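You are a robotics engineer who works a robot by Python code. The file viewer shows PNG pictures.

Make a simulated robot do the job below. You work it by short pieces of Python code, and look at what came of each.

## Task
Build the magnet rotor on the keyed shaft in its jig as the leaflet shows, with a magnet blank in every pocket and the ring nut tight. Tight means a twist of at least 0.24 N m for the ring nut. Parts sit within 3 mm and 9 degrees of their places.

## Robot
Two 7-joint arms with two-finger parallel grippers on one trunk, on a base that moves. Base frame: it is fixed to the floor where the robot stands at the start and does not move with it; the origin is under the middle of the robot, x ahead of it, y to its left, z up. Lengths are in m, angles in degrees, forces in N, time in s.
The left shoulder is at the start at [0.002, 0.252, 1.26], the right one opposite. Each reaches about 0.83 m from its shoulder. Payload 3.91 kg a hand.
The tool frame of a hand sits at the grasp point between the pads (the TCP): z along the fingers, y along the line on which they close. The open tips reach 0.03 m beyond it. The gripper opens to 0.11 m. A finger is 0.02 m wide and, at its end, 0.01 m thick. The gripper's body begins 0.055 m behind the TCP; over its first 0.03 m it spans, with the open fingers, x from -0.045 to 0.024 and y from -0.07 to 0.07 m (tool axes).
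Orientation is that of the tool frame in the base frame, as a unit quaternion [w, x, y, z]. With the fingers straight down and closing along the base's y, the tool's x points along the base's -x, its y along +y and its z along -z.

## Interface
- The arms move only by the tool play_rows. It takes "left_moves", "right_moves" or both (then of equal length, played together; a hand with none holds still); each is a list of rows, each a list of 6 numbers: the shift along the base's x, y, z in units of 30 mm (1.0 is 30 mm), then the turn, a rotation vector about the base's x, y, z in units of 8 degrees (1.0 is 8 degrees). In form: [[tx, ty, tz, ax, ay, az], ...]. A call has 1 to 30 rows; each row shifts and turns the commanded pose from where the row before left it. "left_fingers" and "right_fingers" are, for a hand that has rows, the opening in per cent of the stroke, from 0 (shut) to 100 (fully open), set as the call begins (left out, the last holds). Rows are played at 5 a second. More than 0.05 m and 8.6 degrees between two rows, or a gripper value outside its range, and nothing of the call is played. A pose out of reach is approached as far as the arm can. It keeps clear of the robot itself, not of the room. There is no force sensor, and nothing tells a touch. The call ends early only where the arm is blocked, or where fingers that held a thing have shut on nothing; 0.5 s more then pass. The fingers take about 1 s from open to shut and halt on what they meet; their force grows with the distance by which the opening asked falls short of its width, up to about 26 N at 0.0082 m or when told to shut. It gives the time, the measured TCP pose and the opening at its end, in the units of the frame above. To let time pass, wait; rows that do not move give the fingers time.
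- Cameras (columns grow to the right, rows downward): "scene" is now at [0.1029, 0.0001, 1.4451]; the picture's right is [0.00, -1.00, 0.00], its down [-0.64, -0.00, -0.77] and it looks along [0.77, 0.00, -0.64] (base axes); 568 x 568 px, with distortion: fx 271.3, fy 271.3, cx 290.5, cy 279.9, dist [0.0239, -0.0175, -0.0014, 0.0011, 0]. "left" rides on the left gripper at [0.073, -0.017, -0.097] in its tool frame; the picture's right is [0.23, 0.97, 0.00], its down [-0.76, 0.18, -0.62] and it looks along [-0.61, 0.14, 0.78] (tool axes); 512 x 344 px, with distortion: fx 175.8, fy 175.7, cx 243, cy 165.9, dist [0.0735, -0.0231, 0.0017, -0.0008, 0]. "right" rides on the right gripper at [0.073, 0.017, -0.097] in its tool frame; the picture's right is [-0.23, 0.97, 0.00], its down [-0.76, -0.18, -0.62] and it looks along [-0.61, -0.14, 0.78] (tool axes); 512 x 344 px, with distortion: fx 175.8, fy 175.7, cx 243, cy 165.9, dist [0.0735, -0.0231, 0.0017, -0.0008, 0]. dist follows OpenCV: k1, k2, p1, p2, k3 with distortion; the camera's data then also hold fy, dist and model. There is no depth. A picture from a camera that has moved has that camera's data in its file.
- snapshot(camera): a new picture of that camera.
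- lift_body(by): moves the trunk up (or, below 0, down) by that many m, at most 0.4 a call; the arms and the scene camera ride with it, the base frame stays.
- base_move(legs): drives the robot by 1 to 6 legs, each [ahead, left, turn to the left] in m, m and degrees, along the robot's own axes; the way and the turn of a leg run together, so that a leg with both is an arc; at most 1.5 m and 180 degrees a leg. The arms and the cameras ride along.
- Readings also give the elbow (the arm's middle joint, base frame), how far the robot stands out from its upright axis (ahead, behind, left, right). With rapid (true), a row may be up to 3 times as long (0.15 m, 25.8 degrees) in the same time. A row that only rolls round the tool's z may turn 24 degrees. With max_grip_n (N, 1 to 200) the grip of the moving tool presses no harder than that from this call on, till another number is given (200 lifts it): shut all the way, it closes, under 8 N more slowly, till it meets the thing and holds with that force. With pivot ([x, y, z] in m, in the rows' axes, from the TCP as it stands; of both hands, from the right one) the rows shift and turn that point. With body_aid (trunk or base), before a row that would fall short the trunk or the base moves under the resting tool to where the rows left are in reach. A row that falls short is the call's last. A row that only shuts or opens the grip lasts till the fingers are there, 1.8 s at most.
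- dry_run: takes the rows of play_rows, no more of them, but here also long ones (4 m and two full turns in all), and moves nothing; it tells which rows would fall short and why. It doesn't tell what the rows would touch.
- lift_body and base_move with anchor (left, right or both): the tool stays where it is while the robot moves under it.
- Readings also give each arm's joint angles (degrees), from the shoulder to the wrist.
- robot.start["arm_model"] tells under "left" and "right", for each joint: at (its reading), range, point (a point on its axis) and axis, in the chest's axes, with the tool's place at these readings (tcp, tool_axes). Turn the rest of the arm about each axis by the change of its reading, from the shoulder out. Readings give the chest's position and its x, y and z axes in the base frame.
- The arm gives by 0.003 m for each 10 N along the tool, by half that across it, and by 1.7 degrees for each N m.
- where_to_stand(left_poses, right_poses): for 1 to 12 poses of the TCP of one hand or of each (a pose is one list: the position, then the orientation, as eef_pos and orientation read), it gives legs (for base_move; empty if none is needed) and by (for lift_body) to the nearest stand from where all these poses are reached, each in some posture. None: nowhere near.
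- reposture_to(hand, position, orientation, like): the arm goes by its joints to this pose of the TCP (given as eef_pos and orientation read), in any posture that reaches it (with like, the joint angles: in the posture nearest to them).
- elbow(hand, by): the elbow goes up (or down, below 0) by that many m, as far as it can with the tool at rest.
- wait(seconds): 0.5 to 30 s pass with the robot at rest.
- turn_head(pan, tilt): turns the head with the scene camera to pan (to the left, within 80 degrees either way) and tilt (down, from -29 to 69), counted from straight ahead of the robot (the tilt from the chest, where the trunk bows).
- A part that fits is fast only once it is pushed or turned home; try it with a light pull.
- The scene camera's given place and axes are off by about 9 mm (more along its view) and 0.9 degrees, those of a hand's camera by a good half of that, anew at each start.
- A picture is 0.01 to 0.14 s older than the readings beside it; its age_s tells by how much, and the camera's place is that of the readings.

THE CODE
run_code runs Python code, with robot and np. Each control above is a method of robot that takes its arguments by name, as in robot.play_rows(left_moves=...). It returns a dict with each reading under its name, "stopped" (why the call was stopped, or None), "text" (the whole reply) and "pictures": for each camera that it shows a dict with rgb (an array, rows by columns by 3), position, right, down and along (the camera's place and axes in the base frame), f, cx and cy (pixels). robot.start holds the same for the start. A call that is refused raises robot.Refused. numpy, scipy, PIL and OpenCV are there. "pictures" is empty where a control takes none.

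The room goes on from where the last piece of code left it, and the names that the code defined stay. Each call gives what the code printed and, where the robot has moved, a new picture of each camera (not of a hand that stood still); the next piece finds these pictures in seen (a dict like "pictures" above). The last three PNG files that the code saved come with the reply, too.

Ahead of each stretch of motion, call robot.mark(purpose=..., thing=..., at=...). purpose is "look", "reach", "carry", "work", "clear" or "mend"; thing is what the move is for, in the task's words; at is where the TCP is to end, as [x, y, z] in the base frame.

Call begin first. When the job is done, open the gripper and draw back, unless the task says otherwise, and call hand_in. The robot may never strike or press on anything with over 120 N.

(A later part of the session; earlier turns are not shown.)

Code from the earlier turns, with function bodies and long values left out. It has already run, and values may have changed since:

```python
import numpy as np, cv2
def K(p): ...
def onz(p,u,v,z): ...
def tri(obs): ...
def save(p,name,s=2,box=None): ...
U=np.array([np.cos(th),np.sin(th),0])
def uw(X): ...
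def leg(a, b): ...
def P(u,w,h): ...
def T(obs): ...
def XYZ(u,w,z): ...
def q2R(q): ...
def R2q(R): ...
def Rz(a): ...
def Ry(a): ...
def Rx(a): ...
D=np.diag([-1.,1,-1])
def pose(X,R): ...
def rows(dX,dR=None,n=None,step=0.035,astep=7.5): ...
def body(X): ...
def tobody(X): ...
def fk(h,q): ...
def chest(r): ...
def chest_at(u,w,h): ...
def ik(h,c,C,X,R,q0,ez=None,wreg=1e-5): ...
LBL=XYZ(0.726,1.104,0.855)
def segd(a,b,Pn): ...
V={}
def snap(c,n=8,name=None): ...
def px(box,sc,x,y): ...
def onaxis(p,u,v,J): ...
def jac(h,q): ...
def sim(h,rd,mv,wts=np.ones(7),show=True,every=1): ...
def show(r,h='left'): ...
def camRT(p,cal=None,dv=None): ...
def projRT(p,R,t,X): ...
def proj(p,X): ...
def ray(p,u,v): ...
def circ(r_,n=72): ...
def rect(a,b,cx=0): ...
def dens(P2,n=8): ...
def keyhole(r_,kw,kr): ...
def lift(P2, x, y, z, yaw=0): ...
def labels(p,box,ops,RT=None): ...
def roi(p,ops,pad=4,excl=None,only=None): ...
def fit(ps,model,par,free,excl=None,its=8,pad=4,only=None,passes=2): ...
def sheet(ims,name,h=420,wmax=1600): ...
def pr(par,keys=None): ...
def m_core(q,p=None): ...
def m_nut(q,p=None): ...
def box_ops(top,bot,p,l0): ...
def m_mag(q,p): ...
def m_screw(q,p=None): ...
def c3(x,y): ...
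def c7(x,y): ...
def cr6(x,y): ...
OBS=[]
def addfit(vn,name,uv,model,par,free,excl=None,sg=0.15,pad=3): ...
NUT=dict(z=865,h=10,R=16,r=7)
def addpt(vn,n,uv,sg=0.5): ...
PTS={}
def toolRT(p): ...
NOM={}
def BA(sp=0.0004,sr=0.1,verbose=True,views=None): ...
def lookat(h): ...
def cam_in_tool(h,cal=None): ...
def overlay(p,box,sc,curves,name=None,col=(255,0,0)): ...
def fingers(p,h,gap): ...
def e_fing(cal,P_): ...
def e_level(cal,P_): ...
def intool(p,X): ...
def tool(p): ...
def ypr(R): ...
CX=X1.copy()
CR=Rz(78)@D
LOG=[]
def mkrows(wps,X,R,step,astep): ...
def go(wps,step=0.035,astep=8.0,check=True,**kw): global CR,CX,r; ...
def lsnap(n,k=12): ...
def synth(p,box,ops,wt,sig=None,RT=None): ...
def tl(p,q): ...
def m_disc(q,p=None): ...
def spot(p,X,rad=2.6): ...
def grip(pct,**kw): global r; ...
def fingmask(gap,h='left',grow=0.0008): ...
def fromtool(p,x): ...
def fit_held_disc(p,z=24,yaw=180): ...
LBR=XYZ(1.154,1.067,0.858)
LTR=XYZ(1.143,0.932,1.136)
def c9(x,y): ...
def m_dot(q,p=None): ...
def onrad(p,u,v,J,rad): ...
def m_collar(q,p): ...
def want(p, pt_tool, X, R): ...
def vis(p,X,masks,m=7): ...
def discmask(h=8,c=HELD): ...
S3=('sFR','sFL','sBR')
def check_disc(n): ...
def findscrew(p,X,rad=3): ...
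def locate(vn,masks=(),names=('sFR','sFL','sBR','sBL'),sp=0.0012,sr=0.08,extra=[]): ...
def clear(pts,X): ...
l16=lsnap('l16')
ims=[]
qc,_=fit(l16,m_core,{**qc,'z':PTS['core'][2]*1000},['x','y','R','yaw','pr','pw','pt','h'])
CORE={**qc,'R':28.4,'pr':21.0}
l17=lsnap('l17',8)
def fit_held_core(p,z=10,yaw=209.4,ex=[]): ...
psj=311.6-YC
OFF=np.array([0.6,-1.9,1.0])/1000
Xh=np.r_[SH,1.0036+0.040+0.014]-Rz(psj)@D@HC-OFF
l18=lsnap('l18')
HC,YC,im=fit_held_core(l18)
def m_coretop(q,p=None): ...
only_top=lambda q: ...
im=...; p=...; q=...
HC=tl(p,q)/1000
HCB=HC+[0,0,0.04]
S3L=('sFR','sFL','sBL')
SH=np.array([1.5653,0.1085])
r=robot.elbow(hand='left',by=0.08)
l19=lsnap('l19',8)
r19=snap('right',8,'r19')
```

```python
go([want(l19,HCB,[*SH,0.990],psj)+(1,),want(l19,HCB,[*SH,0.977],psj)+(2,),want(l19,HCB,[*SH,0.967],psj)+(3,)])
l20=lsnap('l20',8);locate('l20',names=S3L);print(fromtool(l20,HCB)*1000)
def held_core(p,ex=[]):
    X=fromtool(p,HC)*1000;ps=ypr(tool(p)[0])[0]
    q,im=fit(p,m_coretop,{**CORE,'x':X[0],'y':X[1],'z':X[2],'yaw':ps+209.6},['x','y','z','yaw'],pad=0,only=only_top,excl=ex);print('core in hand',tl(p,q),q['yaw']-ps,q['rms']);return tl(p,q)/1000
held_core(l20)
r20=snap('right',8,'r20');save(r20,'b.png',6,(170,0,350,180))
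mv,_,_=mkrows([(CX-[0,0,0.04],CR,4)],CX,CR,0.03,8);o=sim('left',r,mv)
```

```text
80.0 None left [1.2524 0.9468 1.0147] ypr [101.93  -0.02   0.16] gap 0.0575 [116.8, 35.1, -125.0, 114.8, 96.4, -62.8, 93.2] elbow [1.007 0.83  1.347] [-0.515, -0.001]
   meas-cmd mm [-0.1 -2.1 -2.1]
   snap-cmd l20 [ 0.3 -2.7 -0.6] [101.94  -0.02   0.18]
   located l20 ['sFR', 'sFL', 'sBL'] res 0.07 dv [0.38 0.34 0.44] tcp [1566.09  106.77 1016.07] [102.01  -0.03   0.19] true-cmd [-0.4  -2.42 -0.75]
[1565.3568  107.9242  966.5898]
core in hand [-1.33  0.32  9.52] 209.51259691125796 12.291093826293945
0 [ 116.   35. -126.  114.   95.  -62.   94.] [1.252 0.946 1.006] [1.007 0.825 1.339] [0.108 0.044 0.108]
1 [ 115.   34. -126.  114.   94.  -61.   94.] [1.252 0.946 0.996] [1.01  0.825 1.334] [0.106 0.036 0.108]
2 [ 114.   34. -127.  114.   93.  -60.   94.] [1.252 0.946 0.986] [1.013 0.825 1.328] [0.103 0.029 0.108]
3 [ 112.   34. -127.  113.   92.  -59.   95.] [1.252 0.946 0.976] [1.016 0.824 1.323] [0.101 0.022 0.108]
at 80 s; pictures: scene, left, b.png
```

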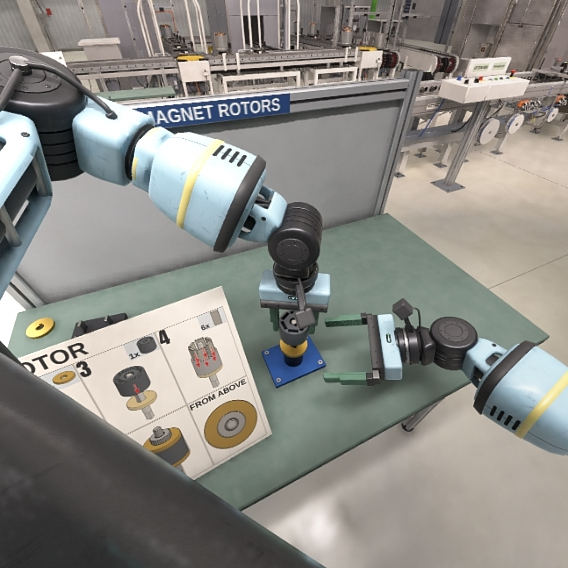

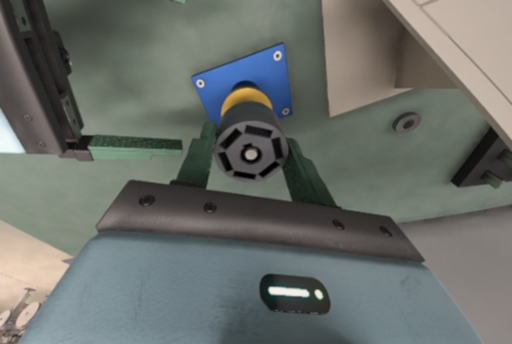

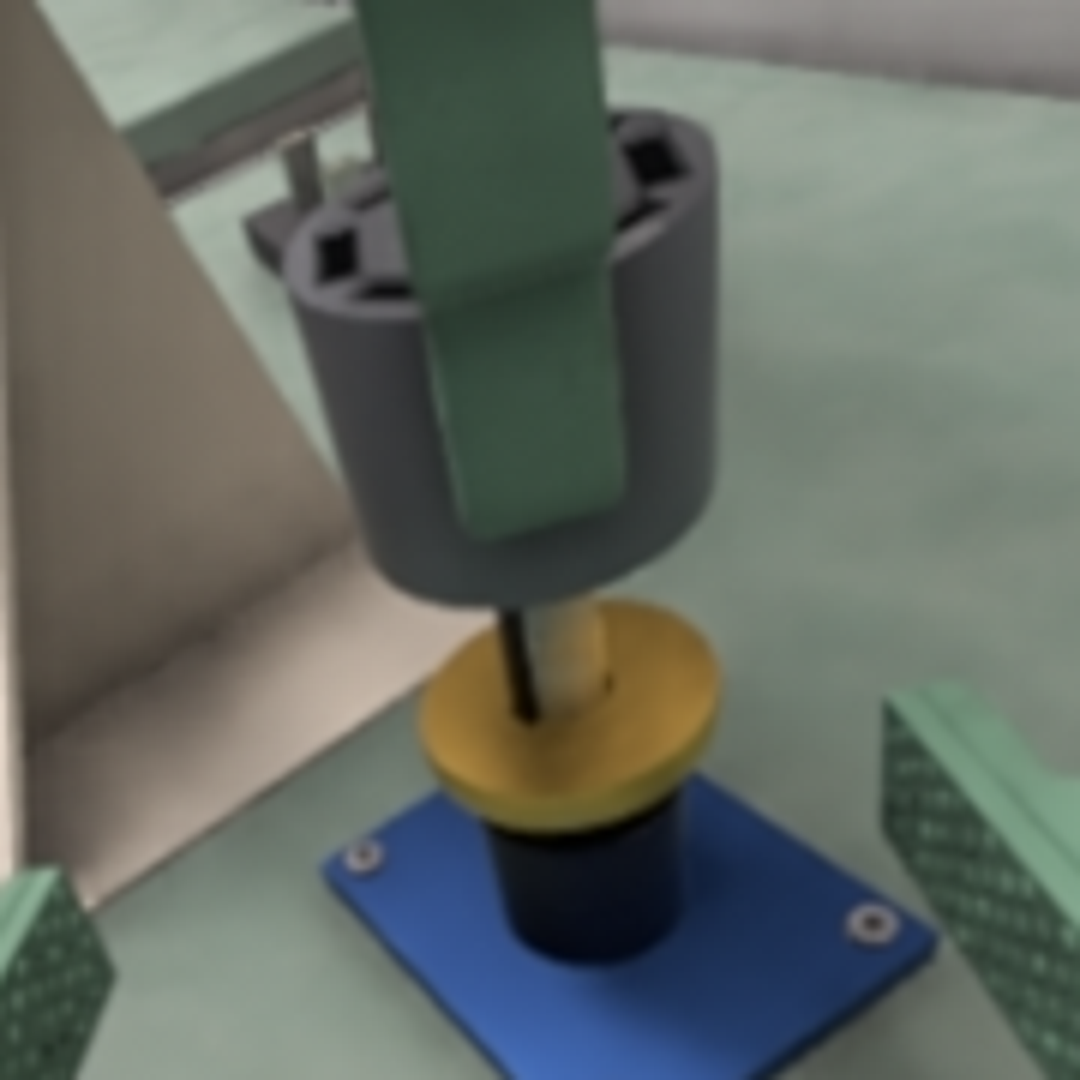

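```python
go([(CX+[-0.0005,0.0004,-0.0405],CR,5)])
l21=lsnap('l21',8);locate('l21',names=S3L);print(fromtool(l21,HCB)*1000)
def shaftmask(p,z0=966,rad=9.5): return cv2.convexHull(proj(p,np.r_[lift(circ(rad+2),*(SH*1000),z0),lift(circ(rad+2),*(SH*1000),975),lift(circ(rad-1),*(SH*1000),1004)]).astype(np.float32))[:,0]
hc=held_core(l21,[shaftmask(l21)]);print(fromtool(l21,hc)*1000)
r21=snap('right',8,'r21');save(r21,'b.png',6,(170,0,350,180))
```

```text
81.4 None left [1.2538 0.9477 0.9779] ypr [101.93   0.04   0.41] gap 0.0575 [112.1, 33.6, -126.5, 112.9, 91.9, -60.0, 94.6] elbow [1.018 0.824 1.321] [-0.515, -0.001]
   meas-cmd mm [ 2.  -2.3  1.6]
   snap-cmd l21 [ 2.1 -2.2  1.5] [102.01  -0.13   0.35]
   located l21 ['sFR', 'sFL', 'sBL'] res 0.05 dv [ 0.68  0.35 -0.29] tcp [1567.41  107.15  978.32] [101.99  -0.13   0.36] true-cmd [ 1.42 -2.44  2.  ]
[1566.5037  108.3529  928.8481]
core in hand [-1.45  0.35  9.74] 209.44067228746826 3.620696544647217
[1566.6976  108.5081  968.5879]
at 81 s; pictures: scene, left, b.png
```

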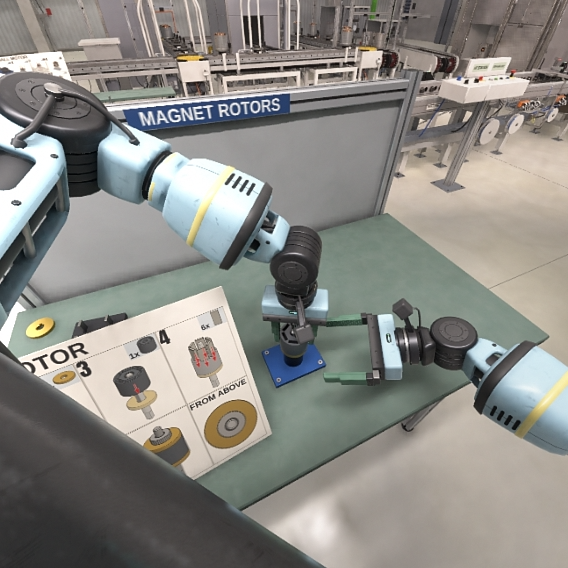

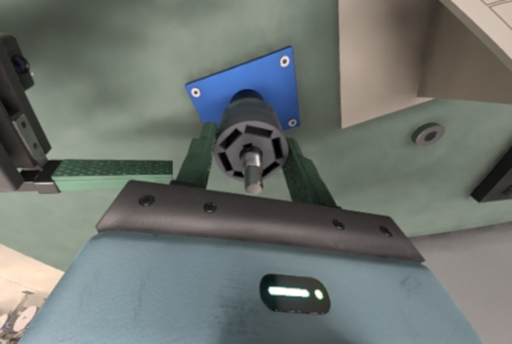

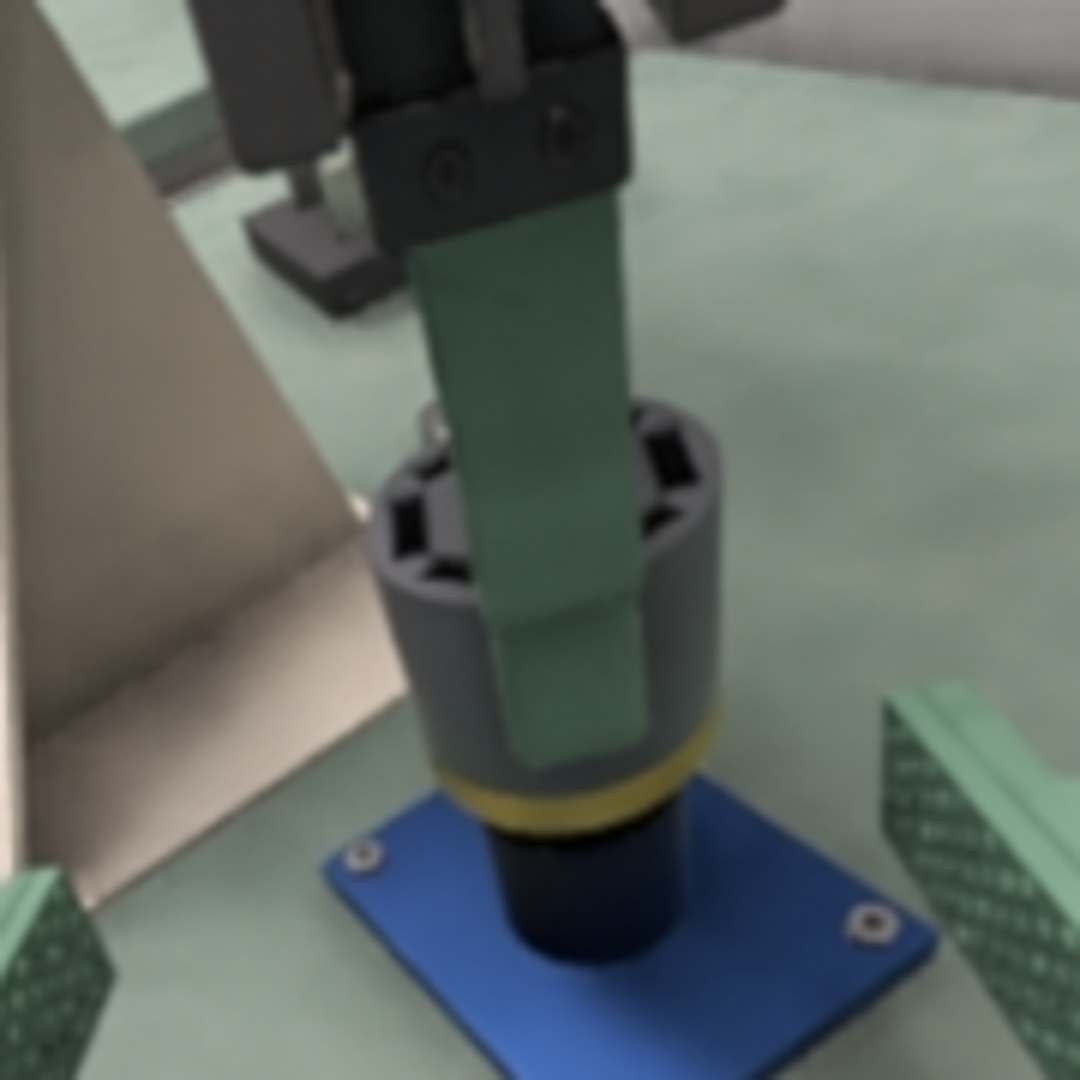

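```python
robot.mark(purpose="clear",thing="rotor core",at=[*SH,1.05])
grip(66)
go([(np.r_[CX[:2],1.052],102,3)])
l22=lsnap('l22');locate('l22',fingmask(0.073),names=S3L);r22=snap('right',12,'r22');locate('r22',names=S3)
def fit_core_on(p,ex=[],free=('x','y','yaw'),z=968.6):
    q,im=fit(p,m_coretop,{**CORE,'x':1565.7,'y':108.5,'z':z,'yaw':311.5},list(free),pad=0,only=only_top,excl=[shaftmask(p)]+ex);print('   core',pr(q,free));return q,im
q,im1=fit_core_on(l22,free=('x','y','z','yaw'));q,im2=fit_core_on(r22);q,_=fit_core_on(l22);sheet(im1+im2,'a.png',700)
M=PTS['m1']
robot.mark(purpose="reach",thing="magnet blank 1",at=[M[0],M[1],0.924])
go([(XYZ(1.24,0.86,1.06),96,3),(XYZ(1.13,0.77,1.04),72,4),(np.r_[M[:2],0.985]+0.03*U-OFF,38,7),(np.r_[M[:2],0.944]-OFF,33.8,2)],left_fingers=29)
l23=lsnap('l23');save(l23,'b.png',8,(170,60,330,200))
```

```text
82.0 None left [1.2542 0.9473 0.9763] ypr [101.93   0.04   0.41] gap 0.0726 [111.9, 33.6, -126.5, 112.8, 91.8, -59.9, 94.6] elbow [1.018 0.824 1.321] [-0.515, -0.001]
83.1 None left [1.2506 0.9443 1.0561] ypr [101.93  -0.04  -0.41] gap 0.0726 [119.6, 37.8, -121.0, 116.0, 99.8, -67.5, 91.4] elbow [0.989 0.822 1.358] [-0.515, -0.001]
   meas-cmd mm [-2.6 -1.8  4.1]
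   snap-cmd l22 [-2.  -2.4  3.6] [102.03  -0.18  -0.27]
   located l22 ['sFR', 'sFL', 'sBL'] res 0.04 dv [ 0.67  0.01 -0.2 ] tcp [1563.39  106.76 1055.71] [102.01  -0.18  -0.25] true-cmd [-2.6  -2.84  3.71]
   located r22 ['sFR', 'sFL', 'sBR'] res 0.03 dv [ 0.05  1.57 -0.43] tcp [1661.57  107.87  964.6 ] [11.83 74.8   0.71] true-cmd 
   core {'z': 968.31, 'yaw': 311.72, 'x': 1565.67, 'y': 108.67, 'rms': 2.74}
   core {'yaw': 311.96, 'x': 1566.31, 'y': 108.9, 'rms': 4.01}
   core {'yaw': 311.76, 'x': 1565.7, 'y': 108.58, 'rms': 2.78}
86.8 None left [0.8726 0.7831 0.9416] ypr [33.46 -0.22 -0.07] gap 0.0326 [111.7, 111.9, -124.4, 119.2, 74.9, -75.0, -37.3] elbow [0.635 0.957 1.218] [-0.515, -0.001]
   meas-cmd mm [-0.4 -1.3 -1.4]
   snap-cmd l23 [ 0.2 -1.4  0.1] [33.68 -0.28  0.06]
at 87 s; pictures: scene, left, a.png, b.png
```

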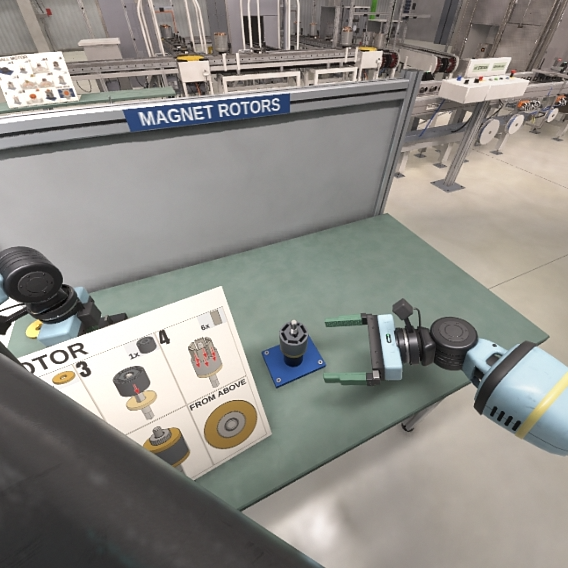

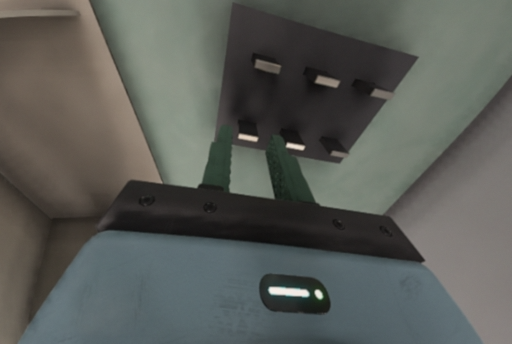

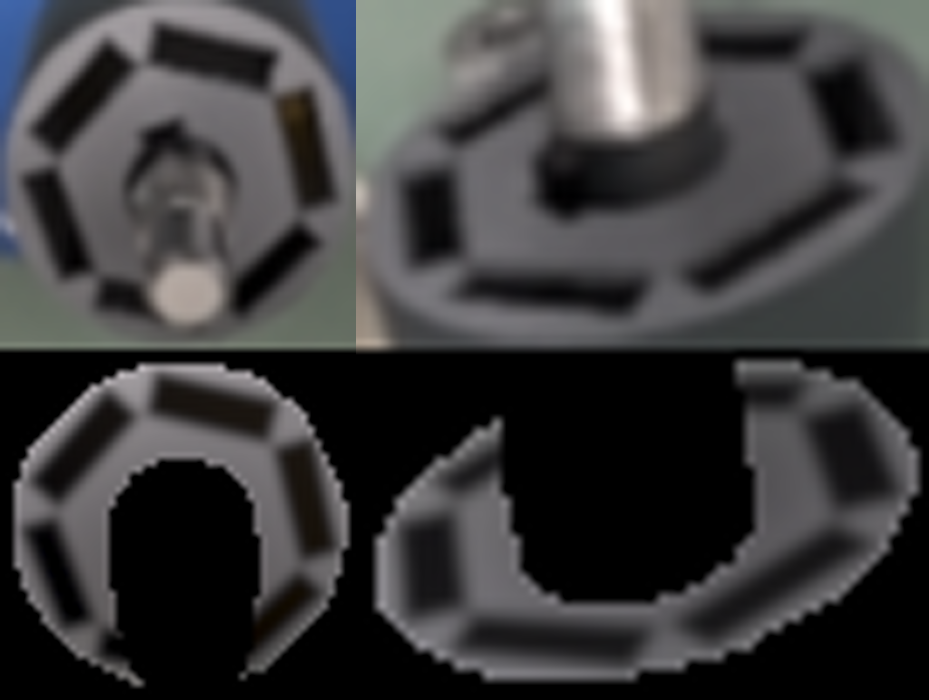

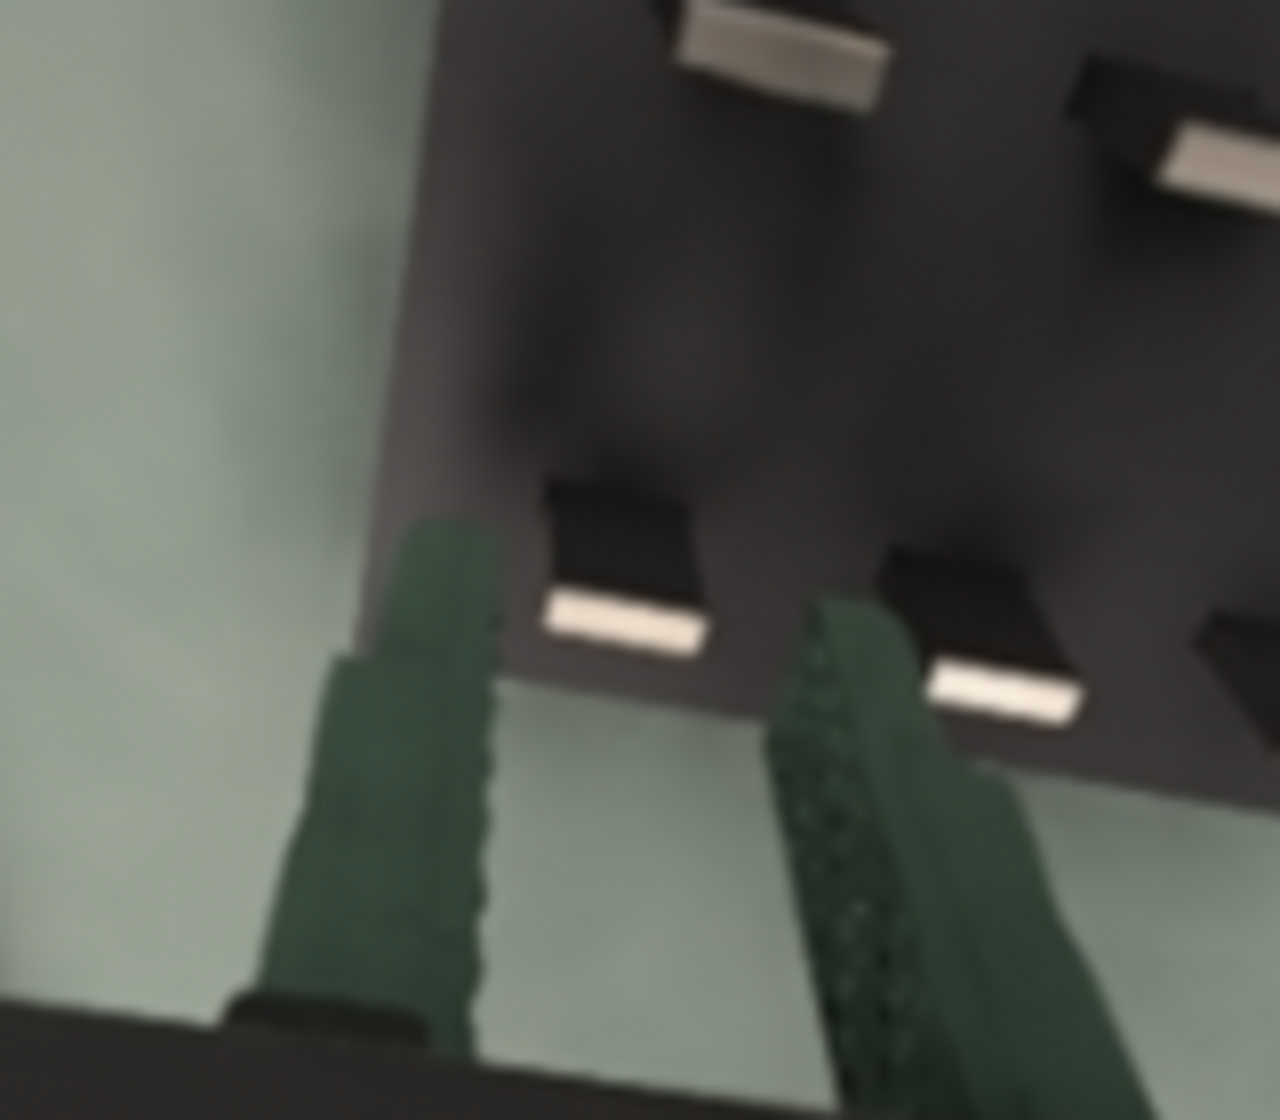

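```python
def clr():
    c,C=chest(r);x,Rr,pts=fk('left',r['left_joint angles']);return clear(c+pts@C.T,c+C@x)
print(clr());mv,_,_=mkrows([(CX-[0,0,0.02],CR,1)],CX,CR,0.03,8);o=sim('left',r,mv)
ims=[];MAG=dict(z=905.3,h=26,t=4.6,w=17.3,yaw=33.8);QM={}
for i in range(1,7):
    n='m%d'%i;X=PTS[n]*1000
    QM[n]=addfit('l23',n,None,m_mag,{**MAG,'x':X[0],'y':X[1]},['x','y','w','t','h','yaw'],excl=fingmask(0.0326),sg=0.15)
addpt('l23','rk2',(233.5,3),0.7);addpt('l23','rk3',(418,57),0.7)
addpt('l18','plate',c9(1128,634))
OBS[:]=[o for o in OBS if o[:2]!=('l6','rk2')]
BA(sp=0.001,sr=0.08,views=[v for v in V if v not in('r10','r11','r12','r16','r22','l11','l12','l13','l14','l19','l20','l21','l22')])
sheet(ims,'a.png',400)
print(intool(l23,PTS['m1'])*1000,ypr(tool(l23)[0]))
```

```text
[0.041 0.056 0.172]
0 [ 111.  110. -128.  118.   74.  -71.  -37.] [0.872 0.784 0.922] [0.634 0.949 1.219] [0.04  0.056 0.173]
l23 m1 {'h': 33.01, 't': 4.07, 'w': 16.96, 'yaw': 33.2, 'x': 1175.05, 'y': -17.95, 'rms': 1.84}
l23 m2 {'h': 29.03, 't': 4.44, 'w': 17.22, 'yaw': 33.84, 'x': 1127.39, 'y': -49.59, 'rms': 2.5}
l23 m3 {'h': 29.45, 't': 4.13, 'w': 18.05, 'yaw': 34.78, 'x': 1149.93, 'y': 19.39, 'rms': 1.57}
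l23 m4 {'h': 29.56, 't': 4.31, 'w': 16.92, 'yaw': 33.36, 'x': 1102.31, 'y': -11.69, 'rms': 1.6}
l23 m5 {'h': 32.68, 't': 3.42, 'w': 19.38, 'yaw': 33.98, 'x': 1123.33, 'y': 58.45, 'rms': 6.66}
l23 m6 {'h': 39.12, 't': 7.28, 'w': 14.53, 'yaw': 31.74, 'x': 1077.97, 'y': 25.15, 'rms': 4.54}
left [-7.37  1.17 -5.89] [-0.25  0.67  0.84] sd [0.35 0.36 0.43] [0.11 0.1  0.08]
right [-2.86  0.82  0.95] [ 0.26 -0.02 -0.24] sd [0.41 0.39 0.47] [0.13 0.12 0.09]
scene [-0.46 -1.28 18.26] [-0.06 -0.04 -0.53] sd [3.36 3.8  4.05] [0.34 0.29 0.28]
l10 [-0.1   0.23 -1.21] [ 0.   -0.01  0.01] rms 0.03 3
l15 [ 0.23  0.09 -0.24] [-0.    0.    0.01] rms 0.01 2
l16 [-0.52 -1.32 -0.44] [ 0.03 -0.   -0.03] rms 0.05 2
l18 [ 0.43 -0.38 -0.02] [ 0.01  0.03 -0.01] rms 0.05 4
l23 [ 0.03 -1.18  0.24] [ 0.04  0.03 -0.01] rms 0.18 8
l4 [-0.15  0.09 -0.55] [ 0.02 -0.04  0.  ] rms 0.24 14
l5 [-0.28 -0.82  1.69] [-0.02  0.06  0.06] rms 0.21 15
l6 [ 0.05  0.17 -0.61] [-0.02 -0.04  0.01] rms 0.21 11
l7 [ 0.39  0.07 -0.01] [-0.    0.01  0.  ] rms 0.01 1
l9 [-0.16  0.41 -0.35] [-0.03  0.    0.02] rms 0.1 8
r4 [ 1.06 -0.03 -1.27] [0.03 0.06 0.03] rms 0.08 2
r5 [ 0.59 -0.1   0.35] [-0.01  0.01  0.  ] rms 0.2 5
r6 [-0.16  0.6  -0.27] [ 0.   -0.04 -0.05] rms 0.13 5
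r9 [0.14 0.31 0.  ] [-0.01 -0.    0.01] rms 0.01 3
s4 [-0.11 -0.32  2.76] [-0.01 -0.01 -0.09] rms 0.13 6
core [1279.2  109.   898.1] [0.5 0.5 0.7]
d1 [950.4   0.7 865. ] [0.7 0.8 1.1]
d2 [1016.   -87.3  865.1] [0.6 0.6 1.1]
m1 [1173.7  -19.1  905.7] [0.5 0.5 0.8]
m2 [1126.8  -50.5  905.7] [0.5 0.5 0.8]
m3 [1149.    18.   905.5] [0.5 0.6 0.8]
m4 [1101.9  -13.   905.7] [0.5 0.6 0.8]
m5 [1122.7   56.3  905.7] [0.5 0.6 0.8]
m6 [1077.5   24.1  905.3] [0.5 0.6 0.8]
nut [1324.4   45.3  868.5] [0.6 0.4 0.7]
plate [1434.3   85.3  861.8] [0.7 0.6 0.8]
rk1 [1211.9  -29.3  878.9] [0.7 0.6 1.3]
rk2 [1121.3  -89.4  880.5] [0.7 0.7 2.2]
rk3 [1039.8   32.   880.9] [0.8 0.9 1.4]
sBL [1505.3  101.2  871.6] [0.5 0.4 0.7]
sBR [1579.5  168.   871.6] [0.5 0.5 0.7]
sFL [1551.8   49.1  871.5] [0.5 0.4 0.7]
sFR [1626.2  116.   871.6] [0.4 0.4 0.7]
tc [842.4  18.9 855.5] [1.8 1.1 2.2]
top [1565.2  108.3 1003.4] [0.5 0.4 0.7]
cost 67.52354868814521 152
[-1.1088 -0.8342 36.3841] [33.7  -0.23  0.07]
at 87 s; pictures: a.png
```

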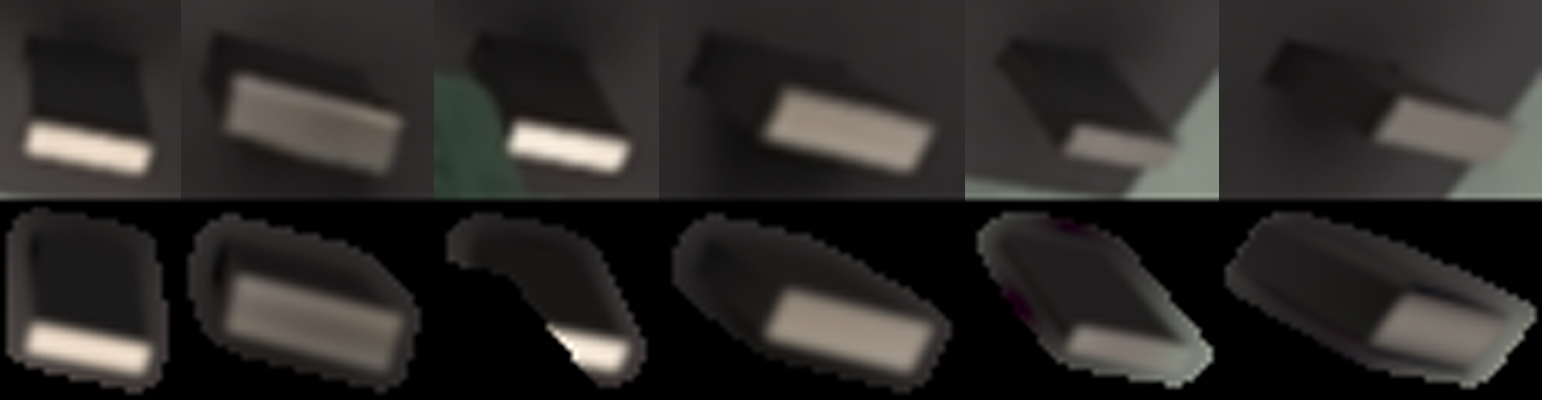

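```python
OBS[:]=[o for o in OBS if o[:2] not in(('l23','m5'),('l23','m6'),('l23','m3'))]
SKIP=('r10','r11','r12','r16','r22','l11','l12','l13','l14','l19','l20','l21','l22')
BA(sp=0.001,sr=0.08,views=[v for v in V if v not in SKIP],verbose=False)
print({n:np.round(PTS[n]*1000,1) for n in PTS if n[0]=='m'})
m_=intool(l23,PTS['m1']);print(m_*1000)
go([(CX+CR@(m_-[0,0.0003,0.019]),33.8,2)])
grip(0)
l24=lsnap('l24');save(l24,'a.png',8,(170,60,330,200))
assert 0.014<r['left_finger_gap']<0.019
CC=np.array([1.5657,0.1086,0.9684]);CY=311.75
def pocket(a): return CC+0.021*np.array([np.cos(np.radians(a)),np.sin(np.radians(a)),0])
PK=pocket(CY-30);psm=CY-30-180;OFFJ=np.array([-0.7,-2.7,0.0])/1000
robot.mark(purpose="carry",thing="magnet blank 1",at=[PK[0],PK[1],1.002])
wps=[(CX+[0,0,0.02],33.8,2),(CX+[0,0,0.06],33.8,1),(XYZ(1.10,0.77,1.05),65,7),(XYZ(1.22,0.87,1.065),92,5),(np.r_[PK[:2],1.055]-OFFJ,psm,2),(np.r_[PK[:2],1.035]-OFFJ,psm,2)]
mv,_,_=mkrows(wps+[(np.r_[PK[:2],1.002]-OFFJ,psm,2)],CX,CR,0.035,8);o=sim('left',r,mv,every=2)
```

```text
left [-7.37  1.02 -5.91] [-0.31  0.67  0.83] sd [0.35 0.36 0.44] [0.12 0.1  0.08]
right [-2.9   0.85  0.97] [ 0.27 -0.01 -0.25] sd [0.41 0.39 0.47] [0.13 0.12 0.09]
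scene [-0.33 -1.21 18.37] [-0.05 -0.05 -0.52] sd [3.36 3.8  4.05] [0.34 0.29 0.28]
cost 50.63273153126656 146
{'m1': array([1173.6,  -19.2,  905.8]), 'm2': array([1126.8,  -50.5,  905.9]), 'm3': array([1148.8,   18.2,  905.7]), 'm4': array([1102. ,  -13.2,  905.8]), 'm5': array([1123.8,   55.5,  905.7]), 'm6': array([1077. ,   24.3,  905.7])}
[-0.7698 -0.9623 35.6289]
87.7 None left [0.8726 0.7854 0.9278] ypr [33.46 -0.11 -0.03] gap 0.0326 [110.8, 110.8, -126.9, 118.5, 73.8, -71.8, -36.3] elbow [0.638 0.951 1.219] [-0.515, -0.001]
   meas-cmd mm [-0.2 -2.5  1.4]
88.6 None left [0.8726 0.7854 0.9278] ypr [33.46 -0.11 -0.03] gap 0.0166 [110.8, 110.8, -126.9, 118.5, 73.7, -71.8, -36.3] elbow [0.638 0.951 1.219] [-0.515, -0.001]
   snap-cmd l24 [ 2.1 -2.7  0.7] [33.62 -0.12  0.12]
0 [ 111.  112. -125.  119.   74.  -74.  -37.] [0.873 0.786 0.937] [0.631 0.954 1.22 ] [0.042 0.056 0.169]
2 [ 112.  114. -116.  123.   78.  -83.  -38.] [0.873 0.786 0.987] [0.624 0.965 1.219] [0.044 0.06  0.169]
4 [ 115.  103. -118.  123.   81.  -84.  -18.] [0.937 0.782 1.005] [0.66  0.914 1.232] [0.046 0.09  0.167]
6 [ 116.   91. -118.  120.   85.  -83.   -1.] [1.002 0.778 1.023] [0.709 0.867 1.254] [0.063 0.111 0.166]
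8 [ 116.   79. -117.  115.   90.  -81.   14.] [1.066 0.774 1.041] [0.766 0.833 1.278] [0.077 0.127 0.164]
10 [ 116.   69. -116.  113.   93.  -80.   31.] [1.122 0.792 1.053] [0.819 0.815 1.296] [0.086 0.122 0.141]
12 [ 115.   60. -115.  114.   95.  -78.   51.] [1.17  0.832 1.059] [0.868 0.807 1.309] [0.092 0.098 0.103]
14 [ 114.   50. -113.  113.   97.  -77.   69.] [1.218 0.872 1.065] [0.924 0.806 1.32 ] [0.097 0.095 0.096]
16 [ 113.   40. -112.  119.   95.  -74.   96.] [1.243 0.964 1.055] [0.985 0.816 1.327] [0.102 0.068 0.097]
18 [ 111.   39. -113.  119.   93.  -72.   97.] [1.243 0.964 1.035] [0.989 0.815 1.318] [0.097 0.052 0.097]
20 [ 108.   38. -116.  118.   89.  -69.   98.] [1.243 0.964 1.002] [0.996 0.815 1.301] [0.088 0.025 0.097]
at 89 s; pictures: scene, left, a.png
```

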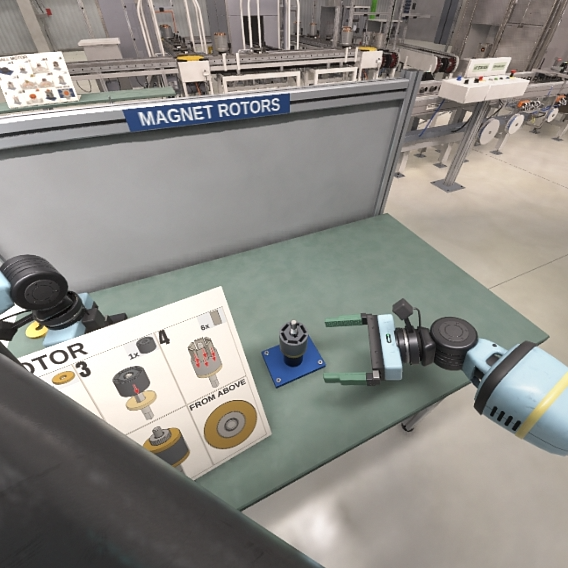

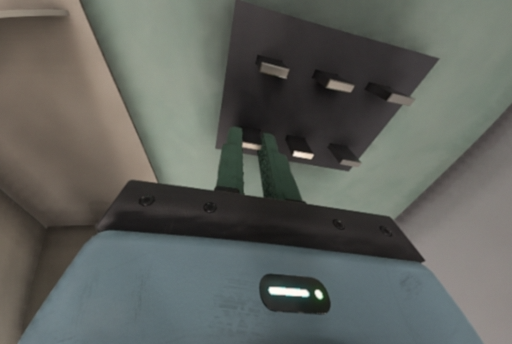

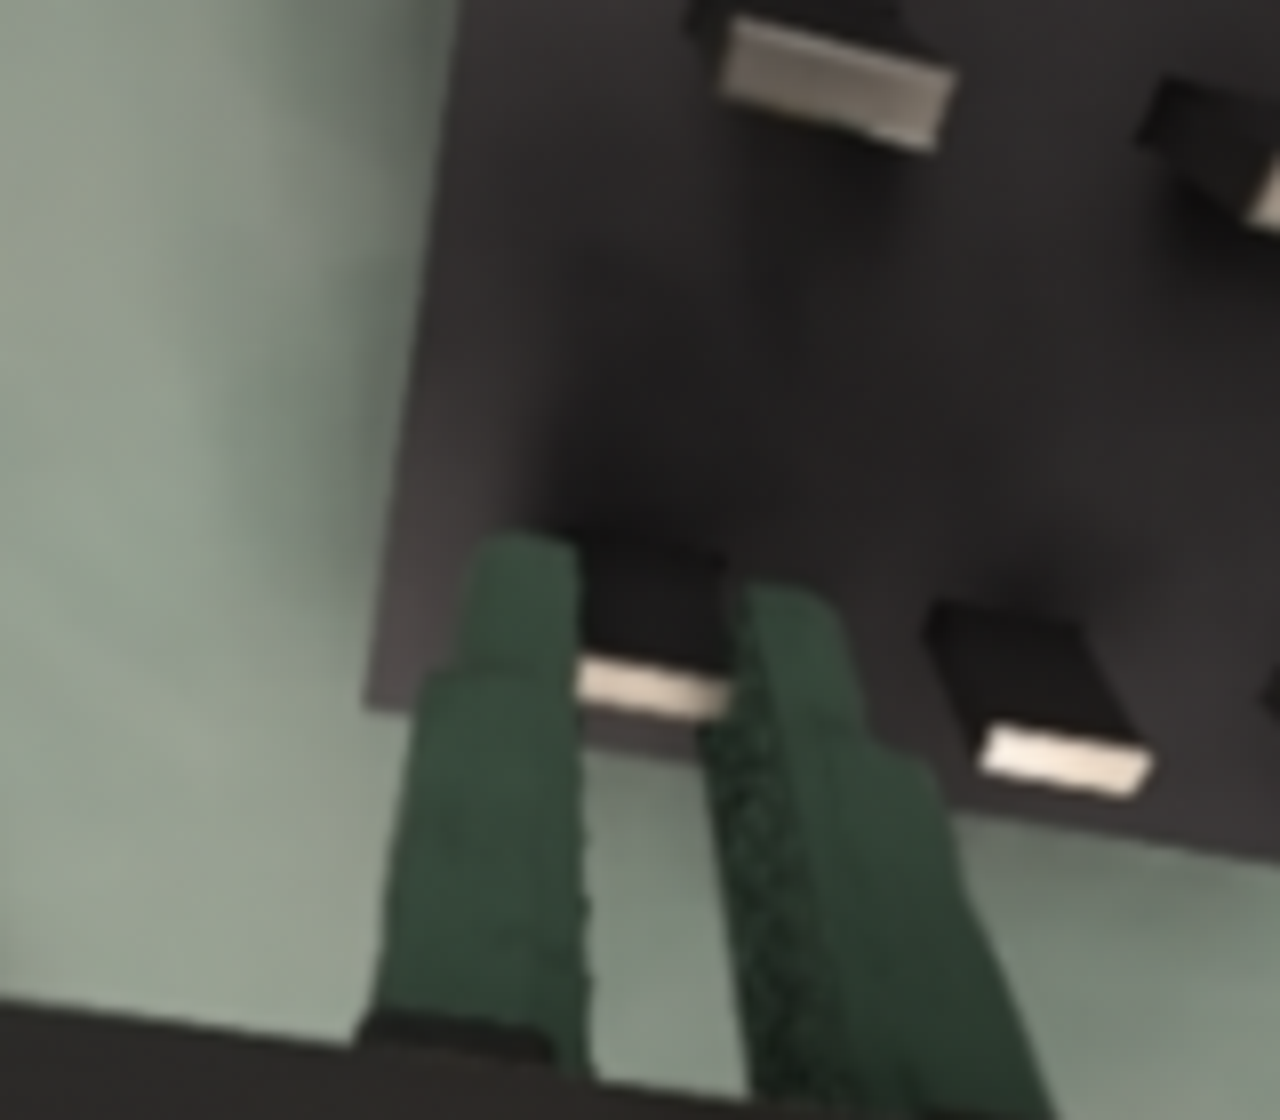

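```python
from scipy.spatial import cKDTree
Rc_,tc_=NOM['left']
GP=np.array([[x,y,z] for x in(-.045,-.01,.024) for y in np.linspace(-.072,.072,7) for z in(-.055,-.08,-.105)]+[tc_+Rc_@[a,b,c_] for a in(-.017,0,.017) for b in(-.017,0,.017) for c_ in(0.003,-.015,-.03)])
LPf=np.array([LBR+a*(LBL-LBR)+b*(LTR-LBR) for a in np.linspace(0,1,90) for b in np.linspace(0,1,60)])
LPs=np.array([XYZ(u,w,z) for u in(1.09,0.77) for w in np.linspace(0.895,1.0,10)+(0.03 if u<1 else 0) for z in np.linspace(0.86,1.05,20)])
KD=cKDTree(np.r_[LPf,LPs])
def handclear(wps,X=None,R=None,step=0.035,astep=8):
    X=CX if X is None else X;R=CR if R is None else R
    mv,_,_=mkrows(wps,X,R,step,astep);out=[]
    for m in mv:
        d=1
        for j in range(3):
            X=X+np.array(m[:3])*0.01;R=cv2.Rodrigues(np.radians(np.array(m[3:])*8/3))[0]@R
            d=min(d,KD.query(X+GP@R.T)[0].min())
        out.append(d)
    return np.round(out,3)
def go(wps,step=0.035,astep=8.0,check=True,**kw):
    global r,CX,CR
    mv,X,R=mkrows(wps,CX,CR,step,astep)
    if check:
        o=sim('left',r,mv,show=False);m=np.min([x[1] for x in o],0);hc=handclear(wps,step=step,astep=astep)
        assert m[0]>0.02 and m[1]>0.012 and m[2]>0.07 and hc.min()>0.015,(m,hc)
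    for i in range(0,len(mv),30):
        r=robot.play_rows(left_moves=mv[i:i+30],**kw)
        if r['stopped']: print(r['text']);break
    CX,CR=X,R;show(r);print('   meas-cmd mm',np.round((np.array(r['left_eef_pos'])-CX)*1000,1),'clear',clr());LOG.append((CX.copy(),CR.copy(),r))
    assert not r['stopped']
MAG=dict(z=905.8,h=27,t=4.3,w=17.0,yaw=33.7)
def m_magtop(q,p=None): return [('poly',5,lift(rect(q['t'],q['w']),q['x'],q['y'],q['z'],q['yaw']))]
def magobs(p,n):
    X=PTS[n]*1000;uv=proj(p,PTS[n])[0]
    # coarse: brightest warm blob near the prediction
    g=p['fl'][...,0]-0.9*np.maximum(p['fl'][...,1]-p['fl'][...,0],0)*8;best=None
    Pq=proj(p,lift(np.array([[a,b] for a in(-1.2,0,1.2) for b in np.linspace(-7.5,7.5,9)]),*X,33.7))
    from scipy.ndimage import map_coordinates as mc
    d=np.arange(-4,4.01,0.25);G_=np.stack(np.meshgrid(d,d),-1).reshape(-1,2)
    sc=mc(g,[G_[:,None,1]+Pq[:,1],G_[:,None,0]+Pq[:,0]],order=1).mean(1);X0=onz(p,*(uv+G_[sc.argmax()]),PTS[n][2])*1000
    q,im=fit(p,m_magtop,{**MAG,'x':X0[0],'y':X0[1],'z':X0[2]},['x','y'],pad=2)
    return PTS[n],proj(p,np.array([q['x'],q['y'],q['z']])/1000)[0]
def locate_rack(vn,ms):
    p=V[vn];p['dv']=np.zeros(6);locate(vn,names=(),extra=[magobs(p,n) for n in ms])
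locate_rack('l23',['m1','m2','m3','m4']);print(intool(l23,PTS['m1'])*1000)
locate_rack('l24',['m2','m3','m4']);HM=intool(l24,PTS['m1']);print(HM*1000)
wps=[(CX+[0,0,0.02],33.8,2),(CX+[0,0,0.06],33.8,1),(XYZ(1.13,0.76,1.05),70,7),(XYZ(1.235,0.83,1.065),95,4),(np.r_[PK[:2],1.07]-OFFJ,psm,4),(np.r_[PK[:2],1.037]-OFFJ,psm,3)]
print(handclear(wps))
go(wps)
l25=lsnap('l25');r25=snap('right',12,'r25');locate('r25',names=S3)
save(l25,'a.png',10,(190,60,320,180));save(r25,'b.png',10,(200,20,320,130))
```

```text
located l23 [] res 0.27 dv [ 0.11 -1.51  0.73] tcp [1172.27  -19.    941.6 ] [33.71 -0.31  0.07] true-cmd [-0.39 -1.78 -1.4 ]
[-0.7669 -0.9291 35.7684]
   located l24 [] res 0.36 dv [ 1.47 -1.14 -0.16] tcp [1174.62  -20.36  926.55] [33.49 -0.17  0.09] true-cmd [ 0.62 -2.53  0.18]
[ 0.3087  1.5282 20.7191]
[0.102 0.102 0.101 0.1   0.1   0.079 0.071 0.071 0.069 0.08  0.073 0.051
 0.045 0.045 0.048 0.054 0.034 0.026 0.027 0.026 0.026]
93.2 None left [1.2431 0.9646 1.0368] ypr [101.61  -0.04  -0.41] gap 0.0166 [111.1, 39.5, -113.3, 119.4, 92.8, -72.2, 97.0] elbow [0.987 0.815 1.321] [-0.515, -0.001]
   meas-cmd mm [ 0.3 -3.1 -0.2] clear [0.097 0.052 0.097]
   snap-cmd l25 [ 0.3 -2.6 -0.1] [101.64  -0.26  -0.31]
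   located r25 ['sFR', 'sFL', 'sBR'] res 0.06 dv [ 0.05  2.03 -0.08] tcp [1661.72  107.99  964.57] [12.08 74.75  0.96] true-cmd
at 93 s; pictures: scene, left, a.png, b.png
```

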